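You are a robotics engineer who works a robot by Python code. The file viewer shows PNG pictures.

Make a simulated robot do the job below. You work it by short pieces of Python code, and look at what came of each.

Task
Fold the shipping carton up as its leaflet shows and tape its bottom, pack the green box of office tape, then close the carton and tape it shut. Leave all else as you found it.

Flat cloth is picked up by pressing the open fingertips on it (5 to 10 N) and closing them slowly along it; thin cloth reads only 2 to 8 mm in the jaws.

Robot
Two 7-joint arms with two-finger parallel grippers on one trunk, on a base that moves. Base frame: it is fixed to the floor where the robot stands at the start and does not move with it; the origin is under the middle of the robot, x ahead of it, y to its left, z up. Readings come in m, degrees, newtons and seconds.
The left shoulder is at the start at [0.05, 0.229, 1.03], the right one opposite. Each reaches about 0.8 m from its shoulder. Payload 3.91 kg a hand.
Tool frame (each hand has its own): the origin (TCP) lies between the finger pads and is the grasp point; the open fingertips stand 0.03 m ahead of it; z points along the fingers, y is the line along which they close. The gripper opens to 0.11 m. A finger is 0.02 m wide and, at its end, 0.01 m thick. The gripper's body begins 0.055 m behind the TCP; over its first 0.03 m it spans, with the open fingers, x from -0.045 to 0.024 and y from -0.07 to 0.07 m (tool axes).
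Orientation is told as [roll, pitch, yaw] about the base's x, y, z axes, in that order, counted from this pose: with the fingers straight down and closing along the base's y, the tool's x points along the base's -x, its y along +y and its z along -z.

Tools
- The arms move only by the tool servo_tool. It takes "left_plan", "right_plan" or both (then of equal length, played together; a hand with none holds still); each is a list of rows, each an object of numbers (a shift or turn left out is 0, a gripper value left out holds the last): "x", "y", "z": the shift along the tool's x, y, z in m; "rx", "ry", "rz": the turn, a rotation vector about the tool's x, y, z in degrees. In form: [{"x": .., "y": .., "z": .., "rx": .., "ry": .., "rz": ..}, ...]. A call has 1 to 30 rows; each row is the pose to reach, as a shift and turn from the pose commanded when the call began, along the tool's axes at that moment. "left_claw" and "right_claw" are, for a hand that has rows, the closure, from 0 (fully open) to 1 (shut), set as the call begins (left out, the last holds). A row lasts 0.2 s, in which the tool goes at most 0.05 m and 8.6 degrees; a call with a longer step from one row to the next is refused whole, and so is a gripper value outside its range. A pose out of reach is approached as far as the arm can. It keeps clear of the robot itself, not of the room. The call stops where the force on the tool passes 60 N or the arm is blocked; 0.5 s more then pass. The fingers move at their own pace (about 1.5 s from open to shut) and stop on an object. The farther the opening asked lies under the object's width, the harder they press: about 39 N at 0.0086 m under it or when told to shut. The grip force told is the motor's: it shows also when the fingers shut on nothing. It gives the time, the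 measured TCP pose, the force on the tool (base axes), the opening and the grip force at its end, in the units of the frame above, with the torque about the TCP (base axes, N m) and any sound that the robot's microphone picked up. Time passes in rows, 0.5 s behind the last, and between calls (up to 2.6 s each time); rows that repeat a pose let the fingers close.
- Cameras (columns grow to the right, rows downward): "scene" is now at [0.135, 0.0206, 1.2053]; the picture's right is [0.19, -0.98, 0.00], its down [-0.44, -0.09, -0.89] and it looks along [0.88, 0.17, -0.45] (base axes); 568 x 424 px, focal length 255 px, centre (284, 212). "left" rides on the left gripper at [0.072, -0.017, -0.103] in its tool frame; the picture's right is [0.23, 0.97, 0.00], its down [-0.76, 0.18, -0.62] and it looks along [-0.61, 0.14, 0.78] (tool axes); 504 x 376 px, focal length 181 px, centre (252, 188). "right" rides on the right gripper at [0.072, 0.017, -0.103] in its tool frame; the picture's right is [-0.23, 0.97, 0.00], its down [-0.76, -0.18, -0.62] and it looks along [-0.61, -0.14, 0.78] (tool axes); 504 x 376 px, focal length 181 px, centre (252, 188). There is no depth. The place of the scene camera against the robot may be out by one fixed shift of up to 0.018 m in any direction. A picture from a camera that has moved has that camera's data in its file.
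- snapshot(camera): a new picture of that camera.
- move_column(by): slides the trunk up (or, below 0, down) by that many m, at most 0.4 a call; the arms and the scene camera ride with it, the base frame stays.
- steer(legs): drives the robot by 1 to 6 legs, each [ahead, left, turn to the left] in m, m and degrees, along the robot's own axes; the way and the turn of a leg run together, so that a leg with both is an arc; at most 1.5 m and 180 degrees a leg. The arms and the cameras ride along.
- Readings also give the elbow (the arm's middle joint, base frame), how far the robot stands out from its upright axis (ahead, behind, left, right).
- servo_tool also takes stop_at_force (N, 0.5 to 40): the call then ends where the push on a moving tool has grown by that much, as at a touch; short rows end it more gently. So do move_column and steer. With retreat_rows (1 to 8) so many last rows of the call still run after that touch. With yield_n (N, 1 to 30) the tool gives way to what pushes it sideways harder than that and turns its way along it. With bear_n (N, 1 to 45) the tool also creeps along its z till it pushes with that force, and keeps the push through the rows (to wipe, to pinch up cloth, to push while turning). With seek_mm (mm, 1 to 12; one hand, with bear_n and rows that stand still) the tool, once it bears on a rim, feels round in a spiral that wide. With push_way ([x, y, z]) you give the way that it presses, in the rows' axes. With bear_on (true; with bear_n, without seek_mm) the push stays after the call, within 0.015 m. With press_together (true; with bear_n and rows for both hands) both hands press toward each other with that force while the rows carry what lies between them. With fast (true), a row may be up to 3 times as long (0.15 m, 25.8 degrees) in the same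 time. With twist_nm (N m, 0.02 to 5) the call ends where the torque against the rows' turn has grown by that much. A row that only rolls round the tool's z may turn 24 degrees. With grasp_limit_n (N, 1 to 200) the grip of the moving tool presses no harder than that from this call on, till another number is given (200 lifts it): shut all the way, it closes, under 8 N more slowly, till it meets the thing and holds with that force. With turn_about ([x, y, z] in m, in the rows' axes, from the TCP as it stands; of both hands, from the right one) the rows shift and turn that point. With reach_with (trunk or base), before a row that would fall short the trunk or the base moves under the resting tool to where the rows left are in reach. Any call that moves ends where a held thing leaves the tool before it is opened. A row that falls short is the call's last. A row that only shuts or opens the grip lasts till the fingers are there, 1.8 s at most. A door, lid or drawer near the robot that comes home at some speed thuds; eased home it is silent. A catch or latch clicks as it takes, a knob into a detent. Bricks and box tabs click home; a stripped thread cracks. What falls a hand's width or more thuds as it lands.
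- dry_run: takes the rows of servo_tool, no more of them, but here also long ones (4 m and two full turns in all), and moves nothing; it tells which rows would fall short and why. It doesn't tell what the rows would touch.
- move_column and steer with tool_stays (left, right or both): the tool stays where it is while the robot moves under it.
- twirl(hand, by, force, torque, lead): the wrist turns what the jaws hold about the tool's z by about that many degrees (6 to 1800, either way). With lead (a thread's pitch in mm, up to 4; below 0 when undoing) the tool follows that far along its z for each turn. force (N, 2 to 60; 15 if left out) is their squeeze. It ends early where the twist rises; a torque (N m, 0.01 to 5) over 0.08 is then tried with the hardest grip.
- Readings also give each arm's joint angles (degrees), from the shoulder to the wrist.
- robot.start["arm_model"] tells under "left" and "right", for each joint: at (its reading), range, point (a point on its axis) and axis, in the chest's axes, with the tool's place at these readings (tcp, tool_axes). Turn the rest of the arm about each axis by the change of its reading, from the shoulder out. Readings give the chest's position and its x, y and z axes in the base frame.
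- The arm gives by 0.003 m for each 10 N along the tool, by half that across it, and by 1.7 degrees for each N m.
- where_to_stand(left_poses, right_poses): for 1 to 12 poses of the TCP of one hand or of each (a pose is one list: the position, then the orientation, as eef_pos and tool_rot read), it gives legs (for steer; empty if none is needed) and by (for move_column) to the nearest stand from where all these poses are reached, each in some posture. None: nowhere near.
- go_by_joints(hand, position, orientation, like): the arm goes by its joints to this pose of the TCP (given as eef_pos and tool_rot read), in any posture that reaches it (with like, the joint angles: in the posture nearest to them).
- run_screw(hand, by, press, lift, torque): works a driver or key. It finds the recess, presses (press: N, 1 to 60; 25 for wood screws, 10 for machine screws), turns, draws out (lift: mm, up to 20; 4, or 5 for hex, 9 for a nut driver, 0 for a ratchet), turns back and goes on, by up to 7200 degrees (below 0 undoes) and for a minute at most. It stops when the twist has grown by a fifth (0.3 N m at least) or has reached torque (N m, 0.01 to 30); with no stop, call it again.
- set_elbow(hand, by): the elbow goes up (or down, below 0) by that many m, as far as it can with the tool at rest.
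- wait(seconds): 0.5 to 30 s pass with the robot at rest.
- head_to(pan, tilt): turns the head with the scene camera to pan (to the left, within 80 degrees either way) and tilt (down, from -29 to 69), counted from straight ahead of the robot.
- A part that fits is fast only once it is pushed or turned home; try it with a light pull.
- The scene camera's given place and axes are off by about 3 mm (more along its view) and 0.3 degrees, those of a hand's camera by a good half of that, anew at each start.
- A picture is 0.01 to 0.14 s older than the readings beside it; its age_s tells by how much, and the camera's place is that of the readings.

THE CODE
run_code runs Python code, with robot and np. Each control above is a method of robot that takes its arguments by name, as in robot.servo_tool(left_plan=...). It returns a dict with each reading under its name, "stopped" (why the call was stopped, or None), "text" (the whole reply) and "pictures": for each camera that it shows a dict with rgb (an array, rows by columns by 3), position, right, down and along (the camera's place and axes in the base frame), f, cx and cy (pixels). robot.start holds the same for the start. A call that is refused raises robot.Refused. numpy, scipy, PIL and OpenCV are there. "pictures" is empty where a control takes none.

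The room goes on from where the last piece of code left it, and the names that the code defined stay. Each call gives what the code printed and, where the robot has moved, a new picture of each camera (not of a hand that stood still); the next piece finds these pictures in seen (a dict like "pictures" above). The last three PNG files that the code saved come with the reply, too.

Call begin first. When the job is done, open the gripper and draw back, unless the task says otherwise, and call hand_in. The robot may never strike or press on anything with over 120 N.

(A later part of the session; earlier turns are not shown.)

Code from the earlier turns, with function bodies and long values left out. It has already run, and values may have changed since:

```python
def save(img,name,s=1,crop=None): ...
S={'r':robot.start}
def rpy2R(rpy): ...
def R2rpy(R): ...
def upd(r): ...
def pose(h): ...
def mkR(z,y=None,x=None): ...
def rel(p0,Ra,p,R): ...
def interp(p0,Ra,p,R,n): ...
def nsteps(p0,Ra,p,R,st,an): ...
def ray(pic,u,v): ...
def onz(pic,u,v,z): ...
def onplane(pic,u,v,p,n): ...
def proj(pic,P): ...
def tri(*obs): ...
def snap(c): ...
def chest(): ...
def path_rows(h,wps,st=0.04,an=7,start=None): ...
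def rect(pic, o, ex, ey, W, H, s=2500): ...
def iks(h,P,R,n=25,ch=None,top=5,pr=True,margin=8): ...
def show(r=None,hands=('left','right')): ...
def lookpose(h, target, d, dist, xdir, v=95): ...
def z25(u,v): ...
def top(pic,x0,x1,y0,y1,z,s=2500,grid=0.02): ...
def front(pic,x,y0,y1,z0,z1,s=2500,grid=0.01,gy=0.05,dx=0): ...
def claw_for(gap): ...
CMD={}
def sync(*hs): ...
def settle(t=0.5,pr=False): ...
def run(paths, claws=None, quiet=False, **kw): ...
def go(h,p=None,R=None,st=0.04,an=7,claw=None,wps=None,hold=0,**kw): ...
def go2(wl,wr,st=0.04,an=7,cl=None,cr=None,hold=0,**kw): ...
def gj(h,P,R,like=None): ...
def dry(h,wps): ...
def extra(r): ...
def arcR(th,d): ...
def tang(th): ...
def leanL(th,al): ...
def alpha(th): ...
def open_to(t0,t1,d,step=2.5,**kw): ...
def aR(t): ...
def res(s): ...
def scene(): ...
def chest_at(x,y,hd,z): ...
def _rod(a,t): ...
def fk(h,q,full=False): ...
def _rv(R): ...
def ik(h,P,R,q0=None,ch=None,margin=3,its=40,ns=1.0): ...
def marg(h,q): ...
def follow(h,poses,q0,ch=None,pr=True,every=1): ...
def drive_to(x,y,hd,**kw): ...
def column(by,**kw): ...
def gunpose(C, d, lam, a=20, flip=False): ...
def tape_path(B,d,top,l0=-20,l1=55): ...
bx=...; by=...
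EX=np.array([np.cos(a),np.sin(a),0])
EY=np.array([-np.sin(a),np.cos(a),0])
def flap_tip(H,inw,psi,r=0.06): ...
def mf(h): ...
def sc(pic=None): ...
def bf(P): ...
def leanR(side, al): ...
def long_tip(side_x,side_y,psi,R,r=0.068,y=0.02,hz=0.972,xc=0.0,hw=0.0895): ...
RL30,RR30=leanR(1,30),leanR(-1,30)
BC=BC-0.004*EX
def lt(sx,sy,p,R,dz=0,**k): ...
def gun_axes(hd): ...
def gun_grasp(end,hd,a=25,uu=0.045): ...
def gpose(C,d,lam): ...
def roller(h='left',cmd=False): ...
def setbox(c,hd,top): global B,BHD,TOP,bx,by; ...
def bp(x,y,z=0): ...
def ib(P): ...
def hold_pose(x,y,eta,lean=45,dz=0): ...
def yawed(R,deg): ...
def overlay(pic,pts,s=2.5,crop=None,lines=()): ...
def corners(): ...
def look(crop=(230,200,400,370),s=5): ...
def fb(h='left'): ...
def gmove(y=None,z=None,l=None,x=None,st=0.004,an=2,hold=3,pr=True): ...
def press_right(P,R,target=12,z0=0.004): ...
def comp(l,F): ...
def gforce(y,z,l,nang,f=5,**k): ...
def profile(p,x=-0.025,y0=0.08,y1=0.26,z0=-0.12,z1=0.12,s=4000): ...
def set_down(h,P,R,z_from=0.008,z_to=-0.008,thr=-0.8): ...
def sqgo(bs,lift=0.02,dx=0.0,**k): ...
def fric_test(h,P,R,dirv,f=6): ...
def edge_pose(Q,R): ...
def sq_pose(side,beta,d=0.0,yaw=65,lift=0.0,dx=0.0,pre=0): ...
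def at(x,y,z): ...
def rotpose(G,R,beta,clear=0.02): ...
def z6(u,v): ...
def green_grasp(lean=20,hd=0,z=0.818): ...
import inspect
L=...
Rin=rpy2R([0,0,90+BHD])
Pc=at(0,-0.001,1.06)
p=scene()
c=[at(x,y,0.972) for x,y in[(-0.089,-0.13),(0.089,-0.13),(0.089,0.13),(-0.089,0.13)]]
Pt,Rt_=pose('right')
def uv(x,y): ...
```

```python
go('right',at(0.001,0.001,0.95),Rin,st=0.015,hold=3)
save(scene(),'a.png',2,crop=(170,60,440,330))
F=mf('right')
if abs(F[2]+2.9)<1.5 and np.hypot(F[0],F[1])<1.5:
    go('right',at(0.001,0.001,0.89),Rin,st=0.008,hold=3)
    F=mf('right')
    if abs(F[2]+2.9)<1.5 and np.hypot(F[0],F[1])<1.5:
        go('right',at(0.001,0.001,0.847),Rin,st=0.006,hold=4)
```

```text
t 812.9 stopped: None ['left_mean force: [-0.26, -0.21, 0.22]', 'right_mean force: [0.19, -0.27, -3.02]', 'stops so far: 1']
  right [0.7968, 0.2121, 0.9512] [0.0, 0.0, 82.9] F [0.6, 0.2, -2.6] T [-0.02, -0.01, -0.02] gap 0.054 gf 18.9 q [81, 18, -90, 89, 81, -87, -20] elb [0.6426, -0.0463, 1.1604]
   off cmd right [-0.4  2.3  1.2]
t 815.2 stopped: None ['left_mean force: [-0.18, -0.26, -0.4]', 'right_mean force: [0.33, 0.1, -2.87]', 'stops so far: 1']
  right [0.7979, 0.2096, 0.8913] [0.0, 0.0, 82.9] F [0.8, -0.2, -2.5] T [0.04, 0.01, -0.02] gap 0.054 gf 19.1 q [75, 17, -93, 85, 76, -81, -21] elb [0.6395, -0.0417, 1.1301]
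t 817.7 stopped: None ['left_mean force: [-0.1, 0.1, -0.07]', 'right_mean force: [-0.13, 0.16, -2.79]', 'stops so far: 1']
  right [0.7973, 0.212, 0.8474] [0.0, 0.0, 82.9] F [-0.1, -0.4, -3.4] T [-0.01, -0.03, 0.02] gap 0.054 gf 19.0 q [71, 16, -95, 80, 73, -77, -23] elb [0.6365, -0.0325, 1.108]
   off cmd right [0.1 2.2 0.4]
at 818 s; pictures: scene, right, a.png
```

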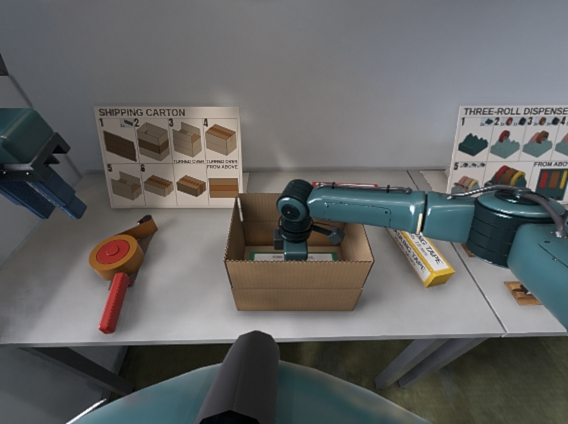

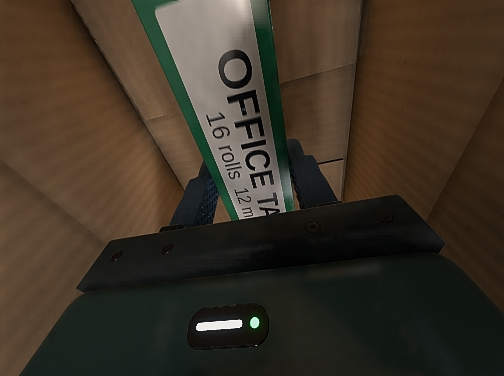

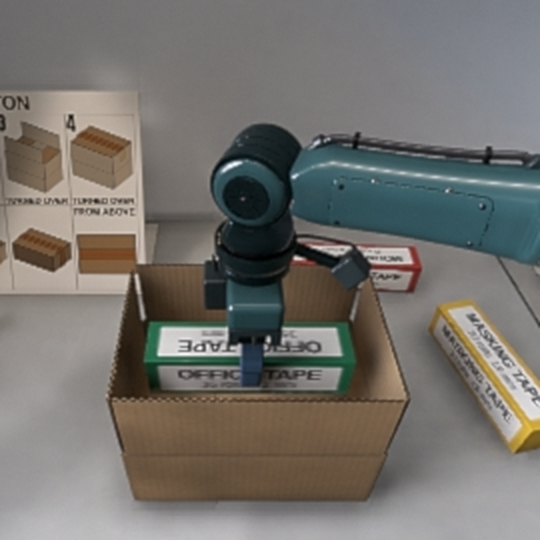

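```python
ok=set_down('right',at(0.001,0.001,0.833),Rin,z_from=0.008,z_to=-0.008,thr=0.5)
print(ok); show(hands=('right',))
```

```text
True
t 818.8 stopped: None ['left_mean force: [0.16, 0.19, -0.02]', 'right_mean force: [-0.45, 0.03, 1.7]', 'stops so far: 1']
  right [0.797, 0.2107, 0.8451] [0.0, 0.1, 82.9] F [0.4, 0.2, 2.0] T [-0.11, 0.0, -0.01] gap 0.054 gf 18.7 q [70, 16, -95, 80, 72, -77, -23] elb [0.633, -0.0312, 1.1081]
at 819 s; pictures: scene, right
```

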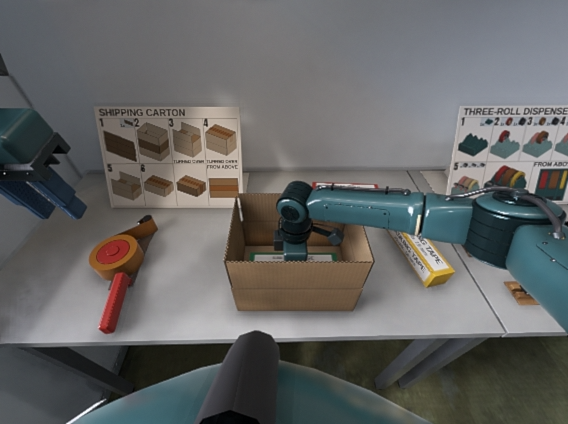

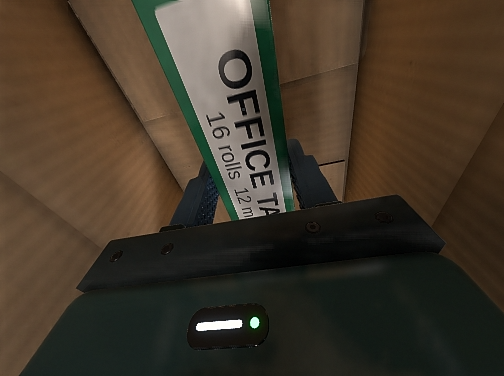

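```python
for z in (0.839,0.837):
    go('right',at(0.001,0.001,z),Rin,st=0.002,hold=4,quiet=True); print(z,mf('right'),S['r']['right_torque'],pose('right')[0])
    if mf('right')[2]>8: break
save(snap('right'),'b.png',2)
save(scene(),'a.png',3,crop=(200,160,400,330))
```

```text
0.839 [ 0.36 -0.57  4.31] [-0.13, -0.05, 0.0] [0.7967 0.2108 0.845 ]
0.837 [ 0.74 -0.96  8.71] [-0.14, -0.03, -0.04] [0.7966 0.2108 0.8449]
at 821 s; pictures: scene, b.png, a.png
```

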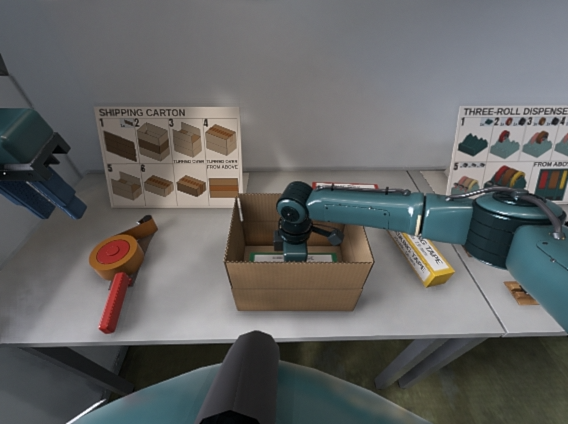

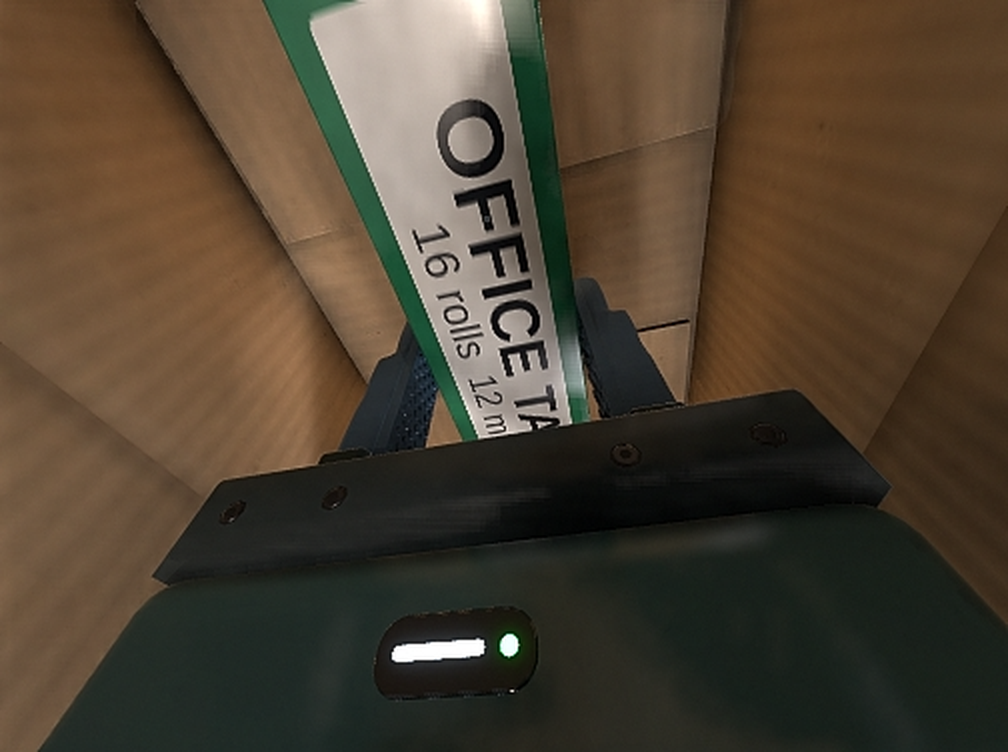

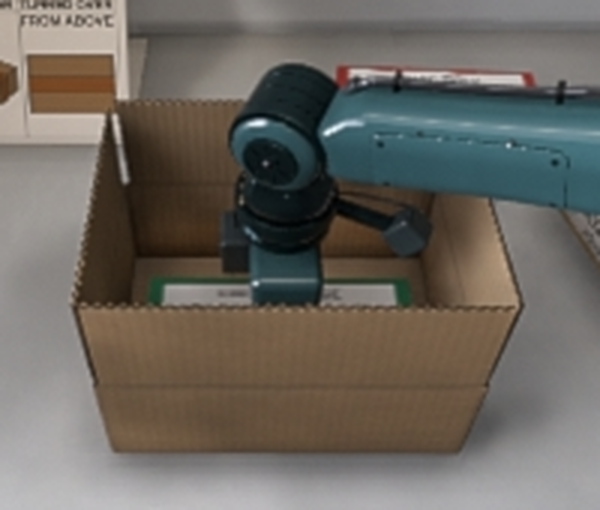

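```python
go('right',at(0.001,0.001,0.843),Rin,st=0.003,hold=2,quiet=True); print(mf('right'))
go('right',claw=claw_for(0.072),hold=6,grasp_limit_n=200)
go('right',at(0.001,0.001,0.90),Rin,st=0.008,hold=3)
save(snap('right'),'b.png',2)
go('right',at(0.001,0.001,1.06),Rin,st=0.02,hold=3)
save(scene(),'a.png',3,crop=(200,160,400,330))
```

```text
[ 0.02  0.25 -1.88]
t 824.5 stopped: None ['left_mean force: [0.07, 0.2, -0.08]', 'right_mean force: [0.04, 0.07, -0.31]', 'stops so far: 1']
  right [0.7975, 0.2101, 0.8436] [0.0, 0.0, 82.8] F [-1.2, -0.1, 0.5] T [0.0, 0.01, 0.0] gap 0.0719 gf 0.1 q [70, 16, -95, 80, 72, -77, -23] elb [0.6339, -0.0303, 1.1069]
t 826.8 stopped: None ['left_mean force: [-0.13, 0.08, 0.44]', 'right_mean force: [0.2, 0.26, 0.05]', 'stops so far: 1']
  right [0.7958, 0.2092, 0.9008] [0.0, 0.0, 82.8] F [-0.3, -0.1, -0.1] T [0.02, 0.0, 0.02] gap 0.0719 gf 0.1 q [76, 18, -93, 86, 77, -82, -21] elb [0.6383, -0.0459, 1.1339]
   off cmd right [-1.4 -0.6  0.8]
t 829.3 stopped: None ['left_mean force: [-0.18, -0.11, 0.15]', 'right_mean force: [-0.32, 0.21, 0.09]', 'stops so far: 1']
  right [0.7967, 0.2093, 1.0606] [0.0, 0.0, 82.8] F [-0.2, -0.2, -0.4] T [0.02, 0.01, 0.01] gap 0.0719 gf 0.0 q [90, 18, -84, 90, 90, -97, -19] elb [0.6471, -0.0476, 1.2161]
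at 829 s; pictures: scene, right, b.png, a.png
```

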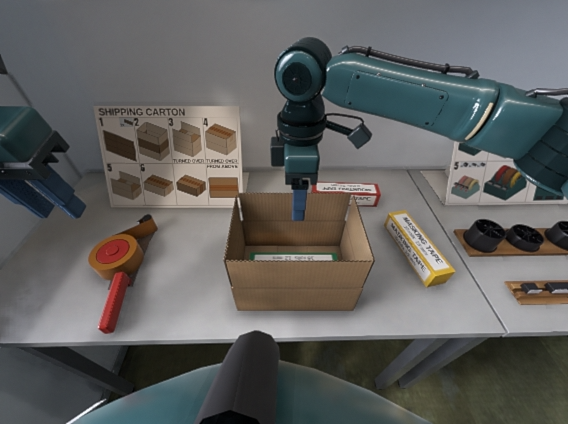

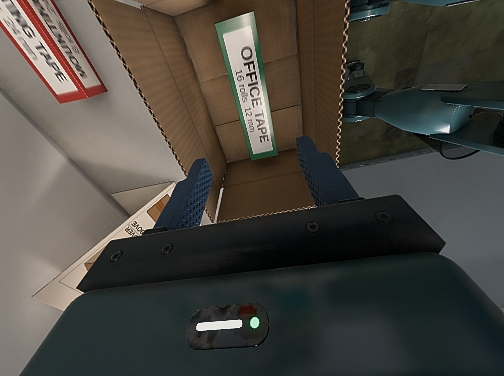

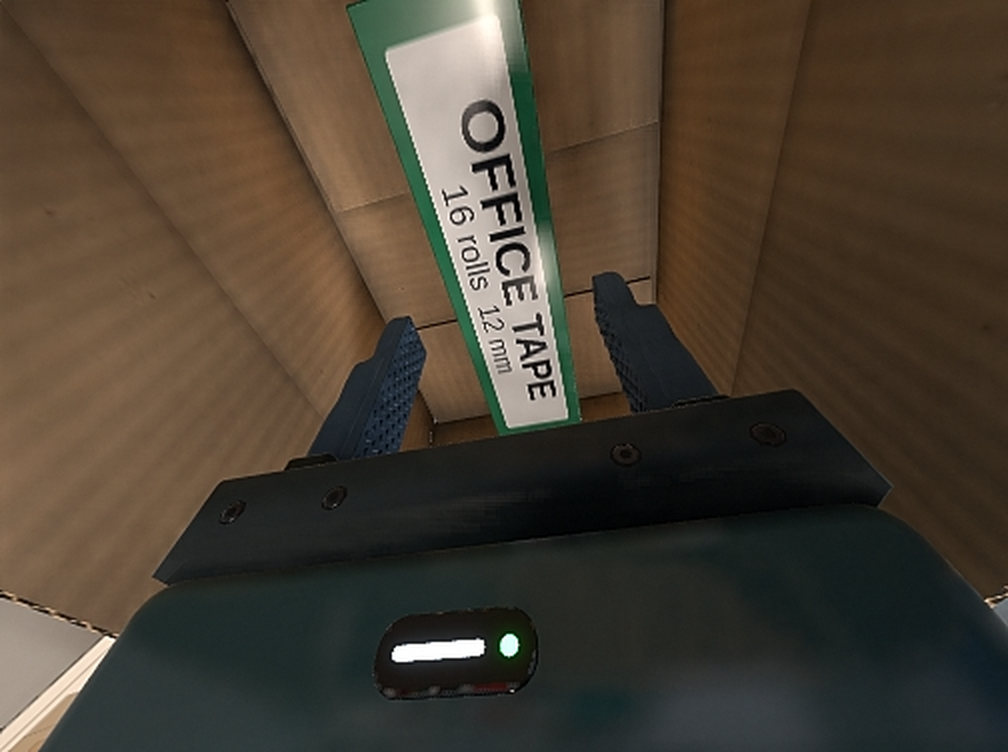

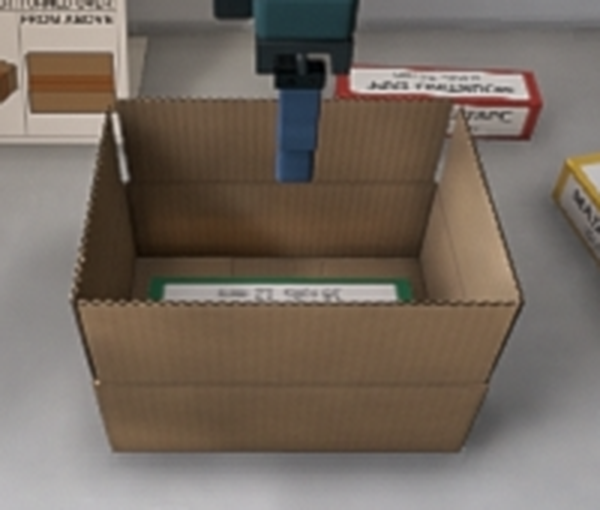

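```python
pr_=seen['right']; ps=sc()
L=[]
for z in (0.848,):
    c=[at(x,y,z) for x,y in[(-0.027,-0.104),(0.027,-0.104),(0.027,0.104),(-0.027,0.104)]]; L+=[(c[i],c[(i+1)%4]) for i in range(4)]
c=[at(x,y,0.972) for x,y in[(-0.089,-0.13),(0.089,-0.13),(0.089,0.13),(-0.089,0.13)]]; L+=[(c[i],c[(i+1)%4]) for i in range(4)]
c=[at(x,y,0.879) for x,y in[(-0.088,-0.129),(0.088,-0.129),(0.088,0.129),(-0.088,0.129)]]; L+=[(c[i],c[(i+1)%4]) for i in range(4)]
save(overlay(pr_,[],s=3,lines=L,crop=(80,0,400,240)),'b.png')
save(overlay(ps,[],s=4,lines=L,crop=(200,170,400,330)),'a.png')
RLs,RRs=leanR(1,8),leanR(-1,8)
def stip(side,psi,R,r=0.06,hz=0.877,hy=0.130):
    H=at(0,side*hy,hz); P=flap_tip(H,-side*by,psi,r); tip=P-[0,0,0.03]
    return tip-0.03*R[:,2],R
for h,side,R in(('left',1,RLs),('right',-1,RRs)):
    print(h,R2rpy(R))
    seq=[(at(0,side*0.2,1.10),R),(at(0,side*0.16,0.97),R)]+[stip(side,p,R) for p in(0,45,90,107)]
    q=S['r'][h+'_joint angles']
    if h=='left': seq=[(np.array([0.74,0.52,1.15]),rpy2R([0,5,200])),(np.array([0.78,0.48,1.13]),rpy2R([0,0,240]))]+seq
    follow(h,seq,q)
```

```text
left [  0.  -8. -97.]
   [ 103   64  -79  122  103 -106  -93] m8 e0 a0 elb [0.6  0.77 1.25] wr [0.72 0.51 1.34]
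   [ 102   54  -84  111  102 -102  -55] m12 e0 a0 elb [0.64 0.74 1.25] wr [0.78 0.48 1.32]
   [ 96  44 -84 100 101 -92 -32] m22 e0 a0 elb [0.68 0.69 1.24] wr [0.82 0.43 1.29]
   [ 82  38 -89 100  87 -80 -28] m35 e0 a0 elb [0.69 0.67 1.18] wr [0.82 0.39 1.16]
   [ 81  36 -88  99  86 -81 -27] m34 e0 a0 elb [0.7  0.66 1.17] wr [0.82 0.38 1.15]
   [ 78  29 -87  95  83 -80 -24] m34 e0 a0 elb [0.71 0.62 1.15] wr [0.81 0.34 1.14]
   [ 74  25 -88  91  78 -78 -23] m37 e0 a0 elb [0.71 0.6  1.13] wr [0.81 0.32 1.1 ]
   [ 71  25 -87  90  76 -78 -24] m37 e0 a0 elb [0.71 0.6  1.12] wr [0.81 0.32 1.09]
right [ 0. -8. 83.]
   [ 92  53 -79 100  99 -97 -42] m18 e0 a0 elb [ 0.53 -0.19  1.22] wr [ 0.77 -0.02  1.29]
   [ 79  48 -84 101  87 -82 -38] m32 e0 a0 elb [ 0.55 -0.17  1.17] wr [0.77 0.02 1.16]
   [ 77  46 -83 101  86 -83 -37] m32 e0 a0 elb [ 0.55 -0.17  1.16] wr [0.77 0.04 1.15]
   [ 76  40 -84  99  83 -82 -32] m33 e0 a0 elb [ 0.58 -0.14  1.15] wr [0.78 0.08 1.14]
   [ 71  36 -85  96  78 -79 -31] m36 e0 a0 elb [ 0.59 -0.13  1.13] wr [0.78 0.1  1.1 ]
   [ 69  36 -84  95  77 -78 -32] m36 e0 a0 elb [ 0.58 -0.12  1.12] wr [0.78 0.1  1.09]
at 829 s; pictures: b.png, a.png
```

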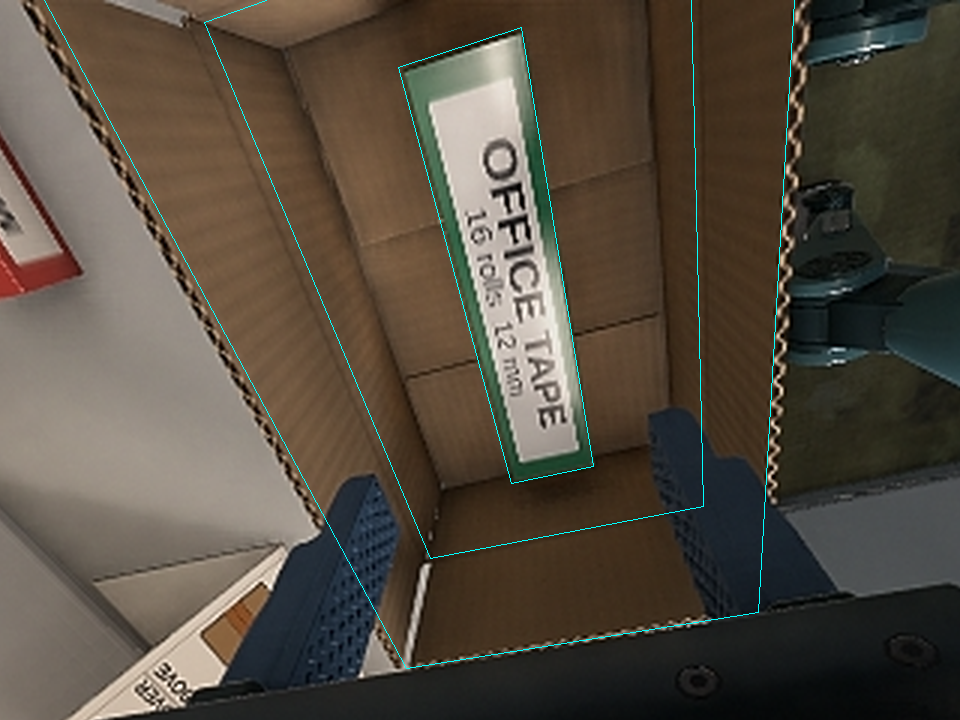

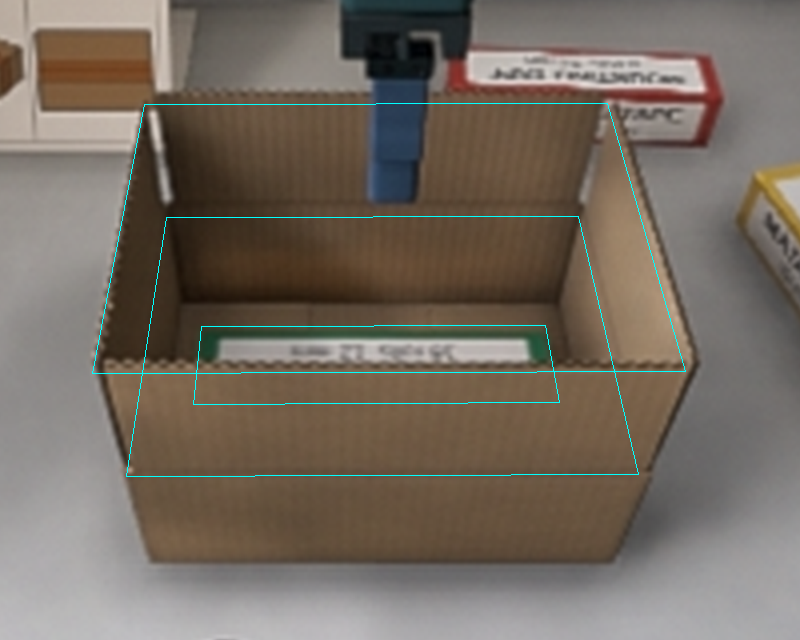

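```python
wl=[(np.array([0.74,0.52,1.15]),rpy2R([0,5,200])),(np.array([0.78,0.48,1.13]),rpy2R([0,0,240])),(at(0,0.19,1.08),RLs)]
wr=[(at(0,-0.06,1.08),Rin),(at(0,-0.13,1.08),Rin),(at(0,-0.19,1.08),RRs)]
go2(wl,wr,st=0.025,an=6,cl=1,cr=1,hold=2)
go2([(at(0,0.165,0.97),RLs)],[(at(0,-0.168,0.97),RRs)],st=0.02,hold=3)
```

```text
t 834.1 stopped: None ['left_mean force: [0.19, -0.07, -0.15]', 'right_mean force: [-0.01, -0.07, -0.12]', 'stops so far: 1']
  left [0.8228, 0.3971, 1.0806] [0.0, -7.9, -97.1] F [0.1, 0.6, 0.2] T [-0.01, 0.02, 0.0] gap 0.0 gf 30.3 q [92, 42, -82, 100, 97, -92, -31] elb [0.6856, 0.6832, 1.2248]
  right [0.7707, 0.0216, 1.0793] [-0.3, -8.2, 83.0] F [-0.1, -0.6, -0.3] T [0.0, -0.03, 0.01] gap 0.0001 gf 19.5 q [89, 52, -78, 101, 97, -95, -40] elb [0.5351, -0.1881, 1.2106]
   off cmd left [ 3.2 -0.3  0.6]
   off cmd right [-1.9  1.2 -0.7]
t 836.0 stopped: None ['left_mean force: [0.14, -0.01, -0.19]', 'right_mean force: [0.3, -0.17, -0.26]', 'stops so far: 1']
  left [0.818, 0.3721, 0.9706] [0.0, -7.9, -97.1] F [0.3, 0.2, 0.4] T [0.0, 0.02, 0.03] gap 0.0 gf 30.5 q [81, 39, -87, 99, 86, -82, -30] elb [0.6908, 0.6644, 1.1705]
  right [0.7746, 0.0399, 0.9702] [-0.2, -8.1, 83.0] F [-0.7, 0.3, 0.4] T [0.04, -0.02, 0.02] gap 0.0001 gf 19.4 q [77, 50, -82, 101, 86, -83, -40] elb [0.5412, -0.1798, 1.1623]
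   off cmd left [ 1.5 -0.5  0.6]
   off cmd right [-0.7 -2.3  0.2]
at 836 s; pictures: scene, right, left
```

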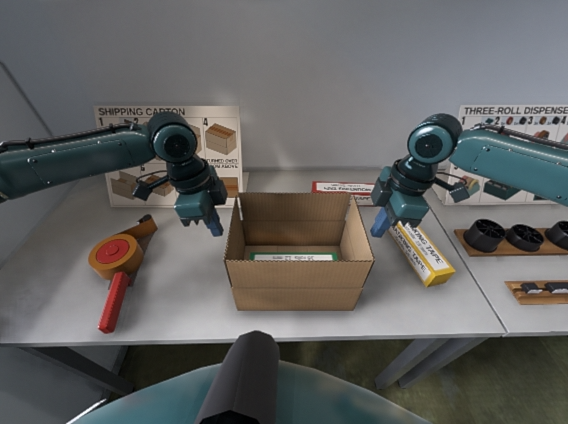

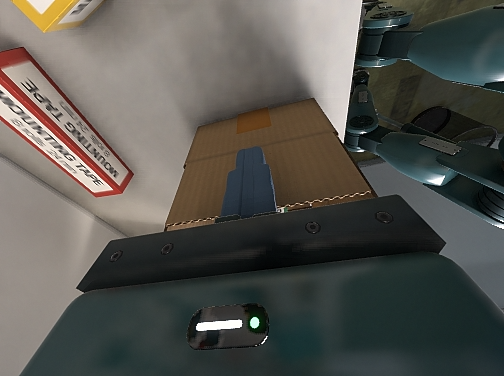

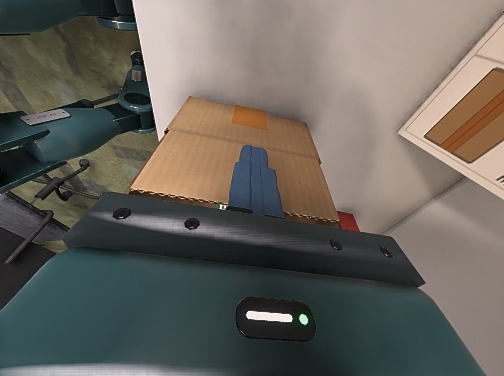

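```python
def short_both(psis,hz=0.880,r=0.06,**k):
    wl=[];wr=[]
    for p_ in psis:
        P,R=stip(1,p_,RLs,hz=hz,r=r); wl.append((P-0.002*by,R))
        P,R=stip(-1,p_,RRs,hz=hz,r=r); wr.append((P-0.002*by,R))
    go2(wl,wr,st=0.006,hold=3,quiet=True,**k)
    print(psis[-1],'L',np.round(ib(pose('left')[0]),4),mf('left'),'R',np.round(ib(pose('right')[0]),4),mf('right'),S['r']['stopped'])
short_both([-8,-4,0,5,10])
short_both([15,20,25,30])
short_both([35,40,45,50,55,60])
```

```text
10 L [0.003  0.1367 0.0881] [0.7  2.43 0.52] R [-0.0001 -0.1397  0.089 ] [-0.35 -2.47  0.48] None
30 L [0.0032 0.1149 0.0833] [0.55 4.05 2.41] R [-0.0007 -0.1192  0.082 ] [-0.24 -4.34  2.29] None
60 L [0.0002 0.0915 0.0634] [1.16 1.33 3.52] R [-0.0001 -0.0952  0.0619] [-0.99 -2.5   3.29] None
at 841 s; pictures: scene, right, left
```

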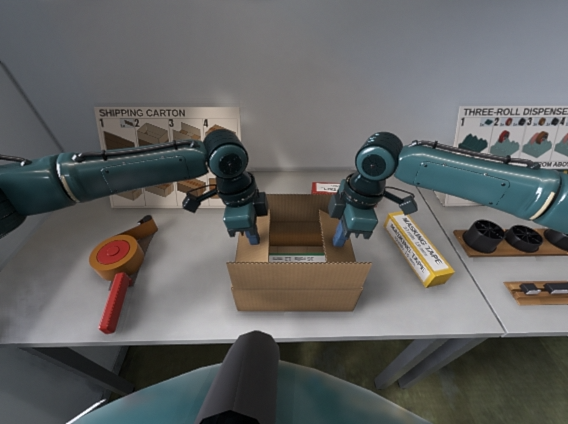

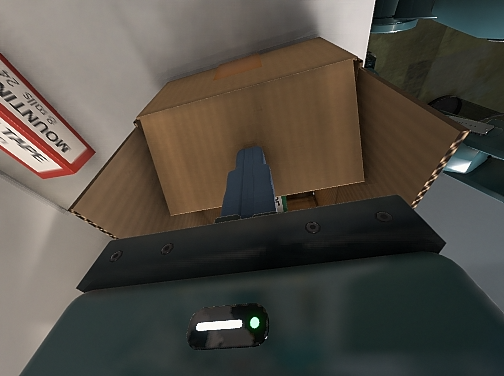

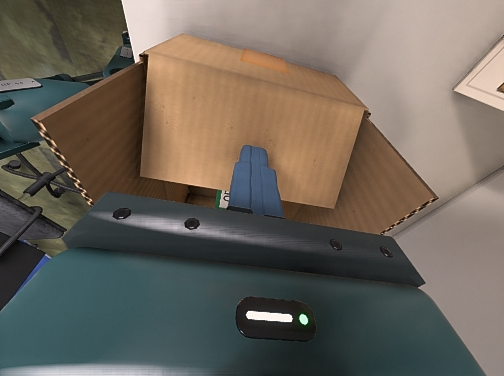

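```python
short_both([65,70,75,80,85,90])
for p_ in (95,100,104,108,112,116):
    short_both([p_])
    if max(mf('left')[2],mf('right')[2])>9: break
```

```text
90 L [0.002  0.08   0.0354] [ 1.73 -2.33  4.85] R [-0.0015 -0.0835  0.0349] [-1.5   1.08  5.34] None
95 L [0.001  0.081  0.0315] [ 0.94 -3.09  4.96] R [-0.0007 -0.0829  0.0299] [-1.12  0.72  4.57] None
100 L [0.0015 0.0806 0.0274] [ 0.13 -2.34  4.29] R [-0.0019 -0.0831  0.0262] [-0.93  1.49  4.62] None
104 L [0.0021 0.081  0.0245] [ 0.25 -3.11  4.23] R [-0.0004 -0.0834  0.0242] [-1.44  2.05  3.99] None
108 L [0.0019 0.0808 0.0213] [-0.04 -1.37  4.05] R [ 0.0002 -0.0824  0.0204] [-1.76  1.88  4.22] None
112 L [0.0013 0.0822 0.0179] [-0.19 -0.28  4.05] R [-0.001  -0.0851  0.0158] [-1.45  0.08  4.61] None
116 L [0.002  0.0813 0.0142] [-0.44  1.8   4.33] R [-0.     -0.0865  0.0127] [-0.36 -0.63  4.86] None
at 849 s; pictures: scene, right, left
```

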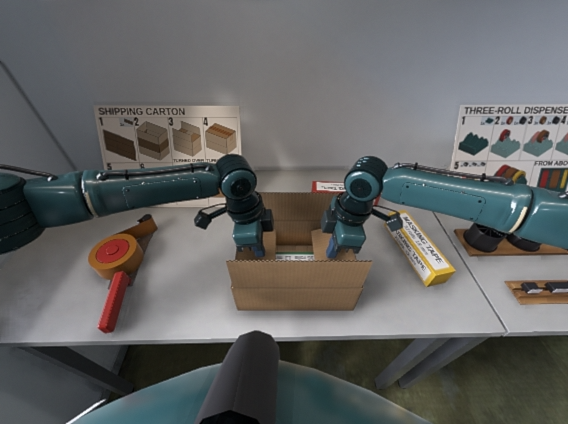

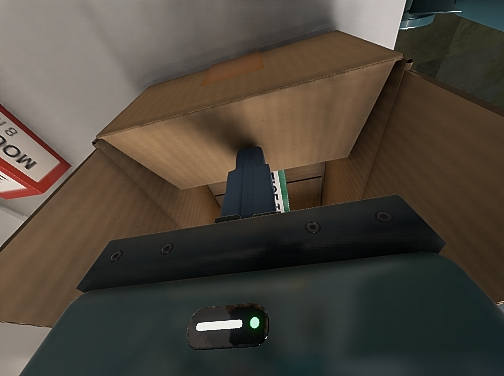

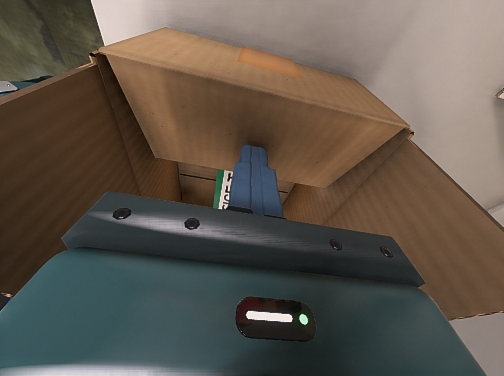

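```python
for p_ in (118,120,122):
    short_both([p_])
    if max(mf('left')[2],mf('right')[2])>7: break
settle(2)
print(mf('left'),mf('right'))
short_both([110,100,90])
short_both([85,80])
short_both([75,70])
short_both([65,60])
```

```text
118 L [0.0024 0.0825 0.0132] [0.07 1.14 3.75] R [ 0.0003 -0.0846  0.0118] [-0.42 -0.76  4.54] None
120 L [0.0018 0.0811 0.0114] [0.02 0.48 4.17] R [-0.0001 -0.0848  0.0107] [-0.63 -0.81  6.23] None
122 L [0.0011 0.0814 0.0096] [0.15 0.38 3.99] R [ 0.0001 -0.0846  0.0105] [-2.82 -0.9  10.94] None
[0.29 0.66 3.86] [-3.05 -0.86 10.9 ]
90 L [0.0031 0.0823 0.0327] [ 0.   -0.29  0.4 ] R [-0.0007 -0.0847  0.0307] [-0.04 -0.46  0.07] None
80 L [0.001  0.0837 0.0415] [-0.19 -0.19  0.09] R [-0.0004 -0.0876  0.0406] [ 0.12  0.11 -0.25] None
70 L [0.0025 0.087  0.0508] [-0.06 -0.21 -0.08] R [ 0.0007 -0.0906  0.0503] [-0.08  0.52  0.17] None
60 L [0.0018 0.0927 0.0607] [-0.29 -0.15 -0.07] R [ 0.0014 -0.0949  0.0588] [ 0.4  -0.01 -0.14] None
at 859 s; pictures: scene, right, left
```

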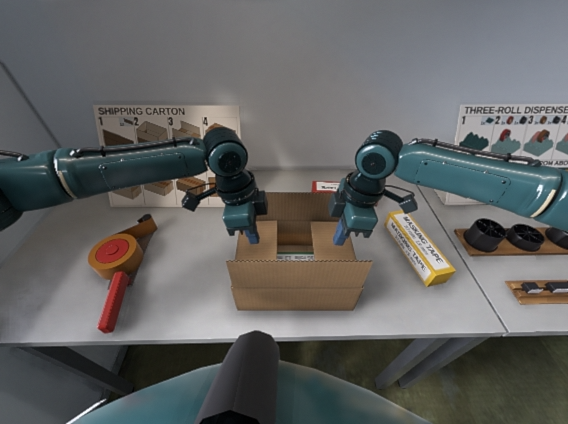

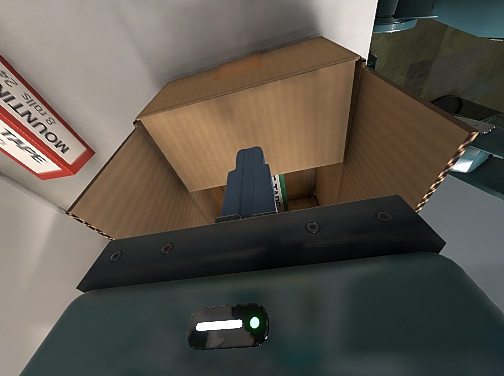

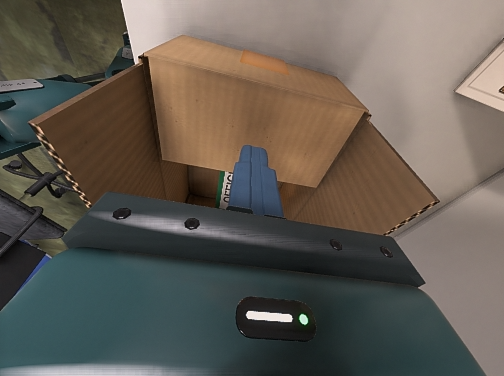

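```python
go2([(at(0,0.10,1.04),RLs),(at(0,0.14,1.07),leanR(1,30))],[(at(0,-0.10,1.04),RRs),(at(0,-0.14,1.07),leanR(-1,30))],st=0.02,an=5,hold=3)
p=scene()
L=[]
for z,hx,hy in((0.885,0.091,0.132),(0.78,0.091,0.132),(0.976,0.089,0.131)):
    c=[at(x,y-0.002,z) for x,y in[(-hx,-hy),(hx,-hy),(hx,hy),(-hx,hy)]]; L+=[(c[i],c[(i+1)%4]) for i in range(4)]
save(overlay(p,[],s=4,lines=L,crop=(200,170,400,330)),'a.png')
print(BC,EX,EY,R2rpy(RL30),R2rpy(RR30))
BC=at(0,-0.002,0)
for h,sx,sy,R in(('left',-1,1,RL30),('right',1,-1,RR30)):
    print(h)
    follow(h,[lt(sx,sy,-15,R,dz=0.08,hz=0.885)]+[lt(sx,sy,p_,R,hz=0.885) for p_ in(-15,0,30,60,90)],S['r'][h+'_joint angles'])
    print([np.round(ib(lt(sx,sy,p_,R,hz=0.885)[0]),3) for p_ in(-15,0,30,60,90)])
```

```text
t 861.3 stopped: None ['left_mean force: [-0.19, 0.04, -0.26]', 'right_mean force: [0.03, -0.05, 0.01]', 'stops so far: 1']
  left [0.8143, 0.3489, 1.0722] [0.3, -29.9, -97.3] F [0.1, 0.4, -0.5] T [0.02, 0.01, 0.02] gap 0.0 gf 30.2 q [81, 45, -74, 102, 102, -76, -34] elb [0.6773, 0.6951, 1.1837]
  right [0.7787, 0.0688, 1.07] [-0.3, -30.1, 83.1] F [-0.5, -1.1, -1.1] T [0.01, 0.05, 0.01] gap 0.0001 gf 19.2 q [78, 54, -70, 101, 106, -80, -44] elb [0.5212, -0.1917, 1.1784]
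   off cmd left [0.9 1.1 2.2]
[0.7914 0.2104 0.968 ] [ 0.9925 -0.1219  0.    ] [0.1219 0.9925 0.    ] [ -0. -30. -97.] [ -0. -30.  83.]
left
   [ 80  33 -77 122  88 -71  -1] m21 e0 a0 elb [0.71 0.64 1.17] wr [0.69 0.34 1.22]
   [ 71  33 -83 121  76 -65  -4] m22 e0 a0 elb [0.69 0.64 1.12] wr [0.69 0.34 1.14]
   [ 70  33 -81 118  78 -66  -7] m26 e0 a0 elb [0.69 0.64 1.12] wr [0.71 0.34 1.15]
   [ 69  31 -79 110  80 -66 -14] m33 e0 a0 elb [0.69 0.63 1.12] wr [0.74 0.34 1.14]
   [ 67  29 -79 103  80 -66 -20] m40 e0 a0 elb [0.69 0.62 1.1 ] wr [0.77 0.33 1.12]
   [ 63  28 -79  98  78 -64 -25] m45 e0 a0 elb [0.69 0.62 1.08] wr [0.78 0.33 1.08]
[array([-0.119,  0.026,  0.097]), array([-0.101,  0.026,  0.1  ]), array([-0.067,  0.026,  0.092]), array([-0.041,  0.026,  0.069]), array([-0.03 ,  0.026,  0.035])]
right
   [ 79  22 -66  64  96 -84 -51] m31 e0 a0 elb [ 0.64 -0.06  1.16] wr [0.9  0.07 1.22]
   [ 71  21 -67  63  92 -78 -55] m37 e0 a0 elb [ 0.63 -0.06  1.12] wr [0.9  0.07 1.14]
   [ 70  24 -66  69  90 -78 -51] m37 e0 a0 elb [ 0.62 -0.07  1.12] wr [0.88 0.07 1.15]
   [ 67  29 -66  80  89 -76 -46] m38 e0 a0 elb [ 0.6  -0.09  1.11] wr [0.85 0.08 1.14]
   [ 63  32 -67  87  87 -73 -43] m41 e0 a0 elb [ 0.59 -0.11  1.09] wr [0.82 0.08 1.12]
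   [ 59  32 -68  88  84 -70 -44] m44 e0 a0 elb [ 0.58 -0.11  1.08] wr [0.81 0.08 1.08]
[array([ 0.119, -0.03 ,  0.097]), array([ 0.101, -0.03 ,  0.1  ]), array([ 0.067, -0.03 ,  0.092]), array([ 0.041, -0.03 ,  0.069]), array([ 0.03 , -0.03 ,  0.035])]
at 861 s; pictures: scene, right, left, a.png
```

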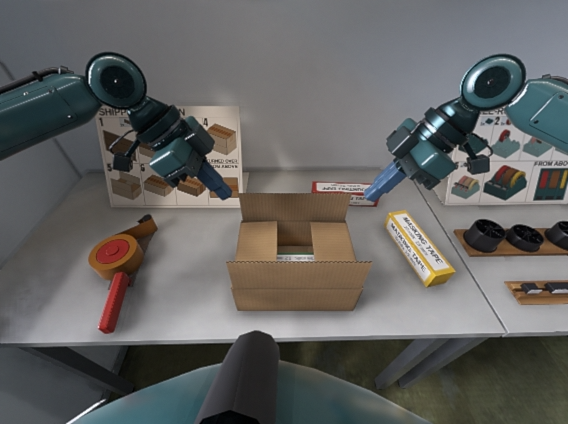

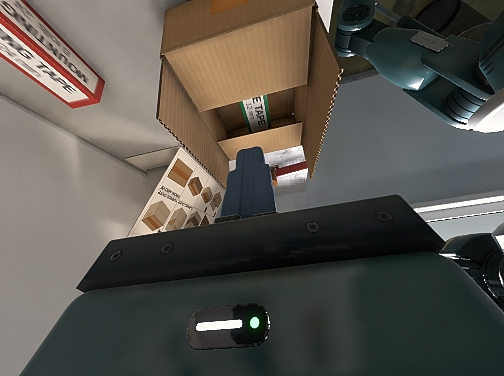

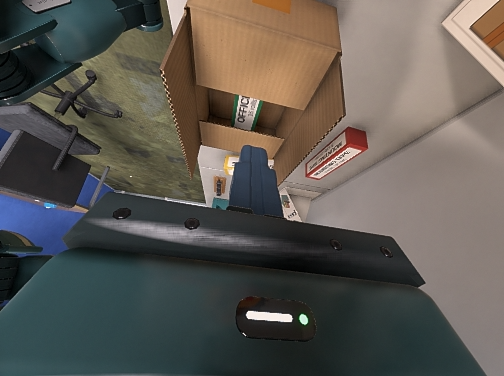

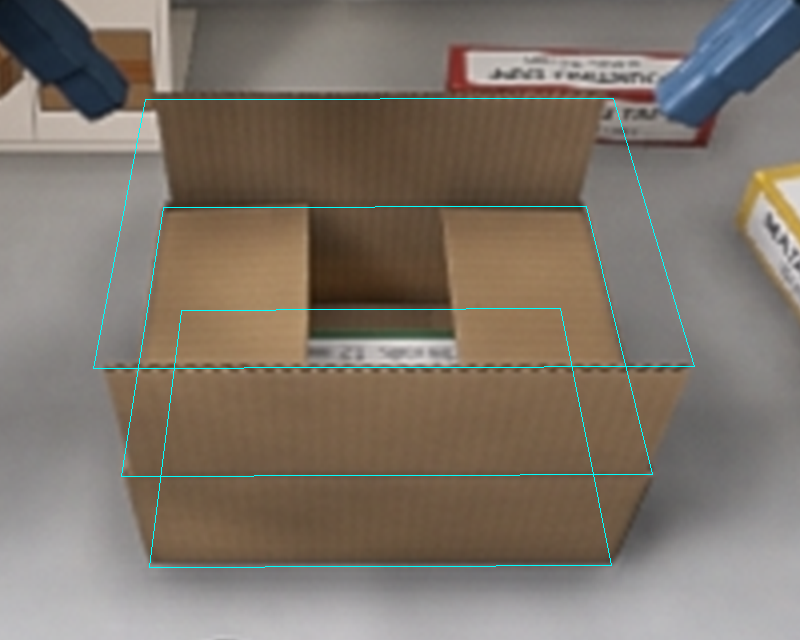

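```python
HZ=0.885
def LL(p_,dz=0,y=0.007): return lt(-1,1,p_,RL30,dz=dz,hz=HZ,y=y)
def RRf(p_,dz=0,y=0.007): return lt(1,-1,p_,RR30,dz=dz,hz=HZ,y=y)
pl,Rl=CMD['left']; pr,Rr=CMD['right']
seqL=[(at(-0.12,0.08,1.07),RL30),LL(-18,0.07),LL(-18)]; seqR=[(at(0.12,-0.08,1.07),RR30),RRf(-18,0.07),RRf(-18)]
allL=seqL+[LL(p_) for p_ in(0,30,60,90)]; allR=seqR+[RRf(p_) for p_ in(0,30,60,90)]
r=robot.dry_run(left_plan=[rel(pl,Rl,*w) for w in allL],right_plan=[rel(pr,Rr,*w) for w in allR]); print(r['text'])
go2(seqL,seqR,st=0.02,hold=3)
```

```text
every row is in reach
t 865.0 stopped: None ['left_mean force: [-0.37, 0.05, 0.09]', 'right_mean force: [0.09, 0.27, -0.31]', 'stops so far: 1']
  left [0.6777, 0.2388, 0.9796] [0.3, -29.8, -97.3] F [0.0, -0.4, 0.0] T [0.04, 0.0, -0.03] gap 0.0 gf 30.8 q [73, 31, -86, 121, 76, -64, -1] elb [0.7008, 0.6316, 1.133]
  right [0.915, 0.1769, 0.9784] [-0.2, -30.1, 83.1] F [-0.4, 0.0, 0.2] T [-0.02, 0.03, 0.01] gap 0.0001 gf 19.1 q [76, 20, -76, 60, 98, -73, -56] elb [0.6338, -0.054, 1.1392]
   off cmd left [1.  2.1 0.9]
at 865 s; pictures: scene, right, left
```

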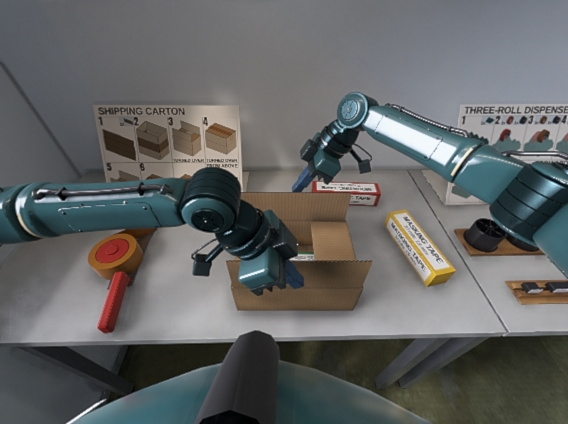

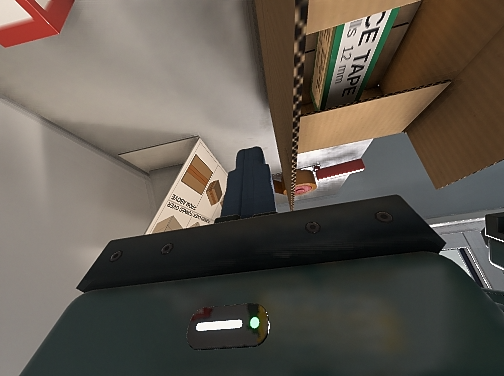

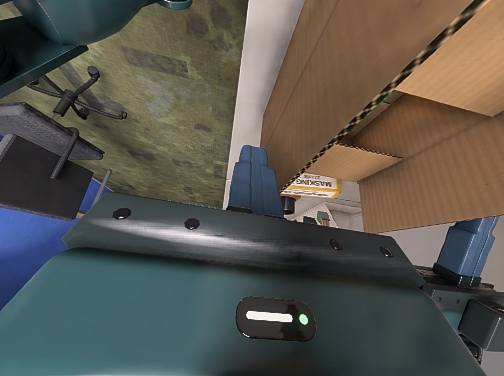

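```python
def long_both(psis,dz=0):
    go2([LL(p_,dz) for p_ in psis],[RRf(p_,dz) for p_ in psis],st=0.006,hold=3,quiet=True)
    print(psis[-1],'L',np.round(ib(pose('left')[0]),4),mf('left'),'R',np.round(ib(pose('right')[0]),4),mf('right'),S['r']['stopped'],extra(S['r'])[2:])
    return max(np.linalg.norm(mf('left')),np.linalg.norm(mf('right')))
for ps_ in ([-12,-6,0,5,10],[15,20,25],[30,35,40,45],[50,55,60,65]):
    if long_both(ps_)>12: break
```

```text
10 L [-0.0897  0.0117  0.1001] [-3.73  0.83 -0.8 ] R [ 0.0907 -0.0162  0.1008] [ 3.82 -1.37 -0.71] None ['stops so far: 1']
25 L [-0.0732  0.0128  0.0957] [-6.33  2.16  0.37] R [ 0.0739 -0.0174  0.0956] [ 6.29 -1.86  0.55] None ['stops so far: 1']
45 L [-0.0517  0.0122  0.0842] [-6.43  2.35  1.26] R [ 0.0551 -0.0178  0.0847] [ 6.97 -0.39  0.54] None ['stops so far: 1']
65 L [-0.0388  0.012   0.0662] [-5.97  0.46  2.44] R [ 0.039  -0.0169  0.0669] [ 5.57 -2.11  2.77] None ['stops so far: 1']
at 872 s; pictures: scene, right, left
```

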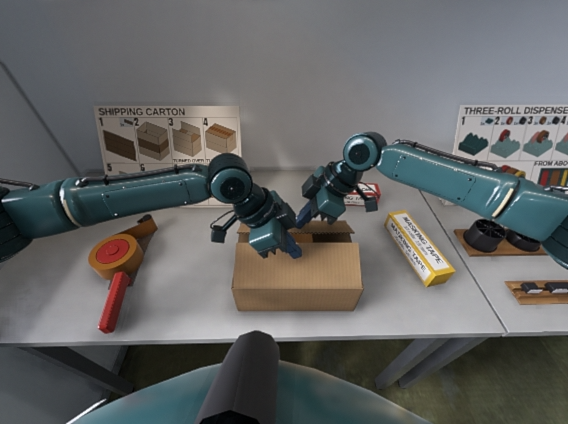

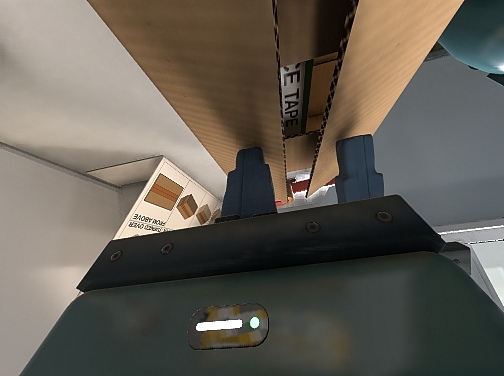

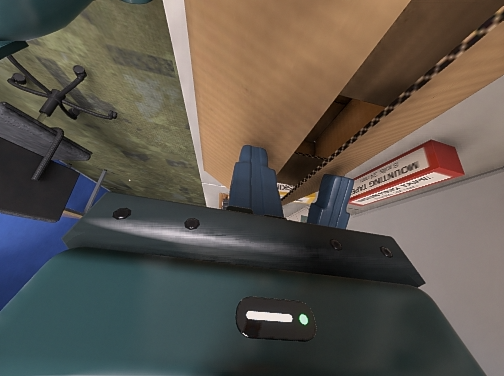

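```python
for ps_ in ([70,75,80],[84],[87],[90],[92],[94],[96]):
    if long_both(ps_)>10: break
for h in('left','right'):
    P,R=pose(h); print(h,'corner z',(P+0.03*R[:,2]+0.008*R[:,0])[2])
save(scene(),'a.png',4,crop=(200,170,400,330))
```

```text
80 L [-0.0318  0.0122  0.0508] [-4.83  1.92  3.22] R [ 0.0339 -0.0181  0.0503] [ 3.66 -2.33  3.54] None ['stops so far: 1']
84 L [-0.0298  0.0124  0.0466] [-4.54 -0.08  3.14] R [ 0.0304 -0.0185  0.047 ] [ 1.9  -2.18  4.09] None ['stops so far: 1']
87 L [-0.0285  0.0131  0.0445] [-3.26  0.03  3.58] R [ 0.0306 -0.0175  0.0431] [ 1.27 -1.44  4.19] None ['stops so far: 1']
90 L [-0.0289  0.0112  0.0395] [-3.14  0.33  3.65] R [ 0.0288 -0.0168  0.0393] [ 1.5  -1.99  4.07] None ['stops so far: 1']
92 L [-0.0295  0.0125  0.0375] [-1.97  0.11  3.85] R [ 0.0296 -0.0166  0.036 ] [ 1.4  -1.27  4.55] None ['stops so far: 1']
94 L [-0.0283  0.0133  0.034 ] [-1.84  0.11  3.88] R [ 0.0297 -0.0175  0.0329] [ 0.01 -1.85  4.55] None ['stops so far: 1']
96 L [-0.0284  0.0125  0.0314] [-0.59  1.65  5.58] R [ 0.0301 -0.0178  0.0321] [-0.76 -2.74  6.71] None ['stops so far: 1']
left corner z 0.8844192774574203
right corner z 0.8851479517863012
at 878 s; pictures: scene, right, left, a.png
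```

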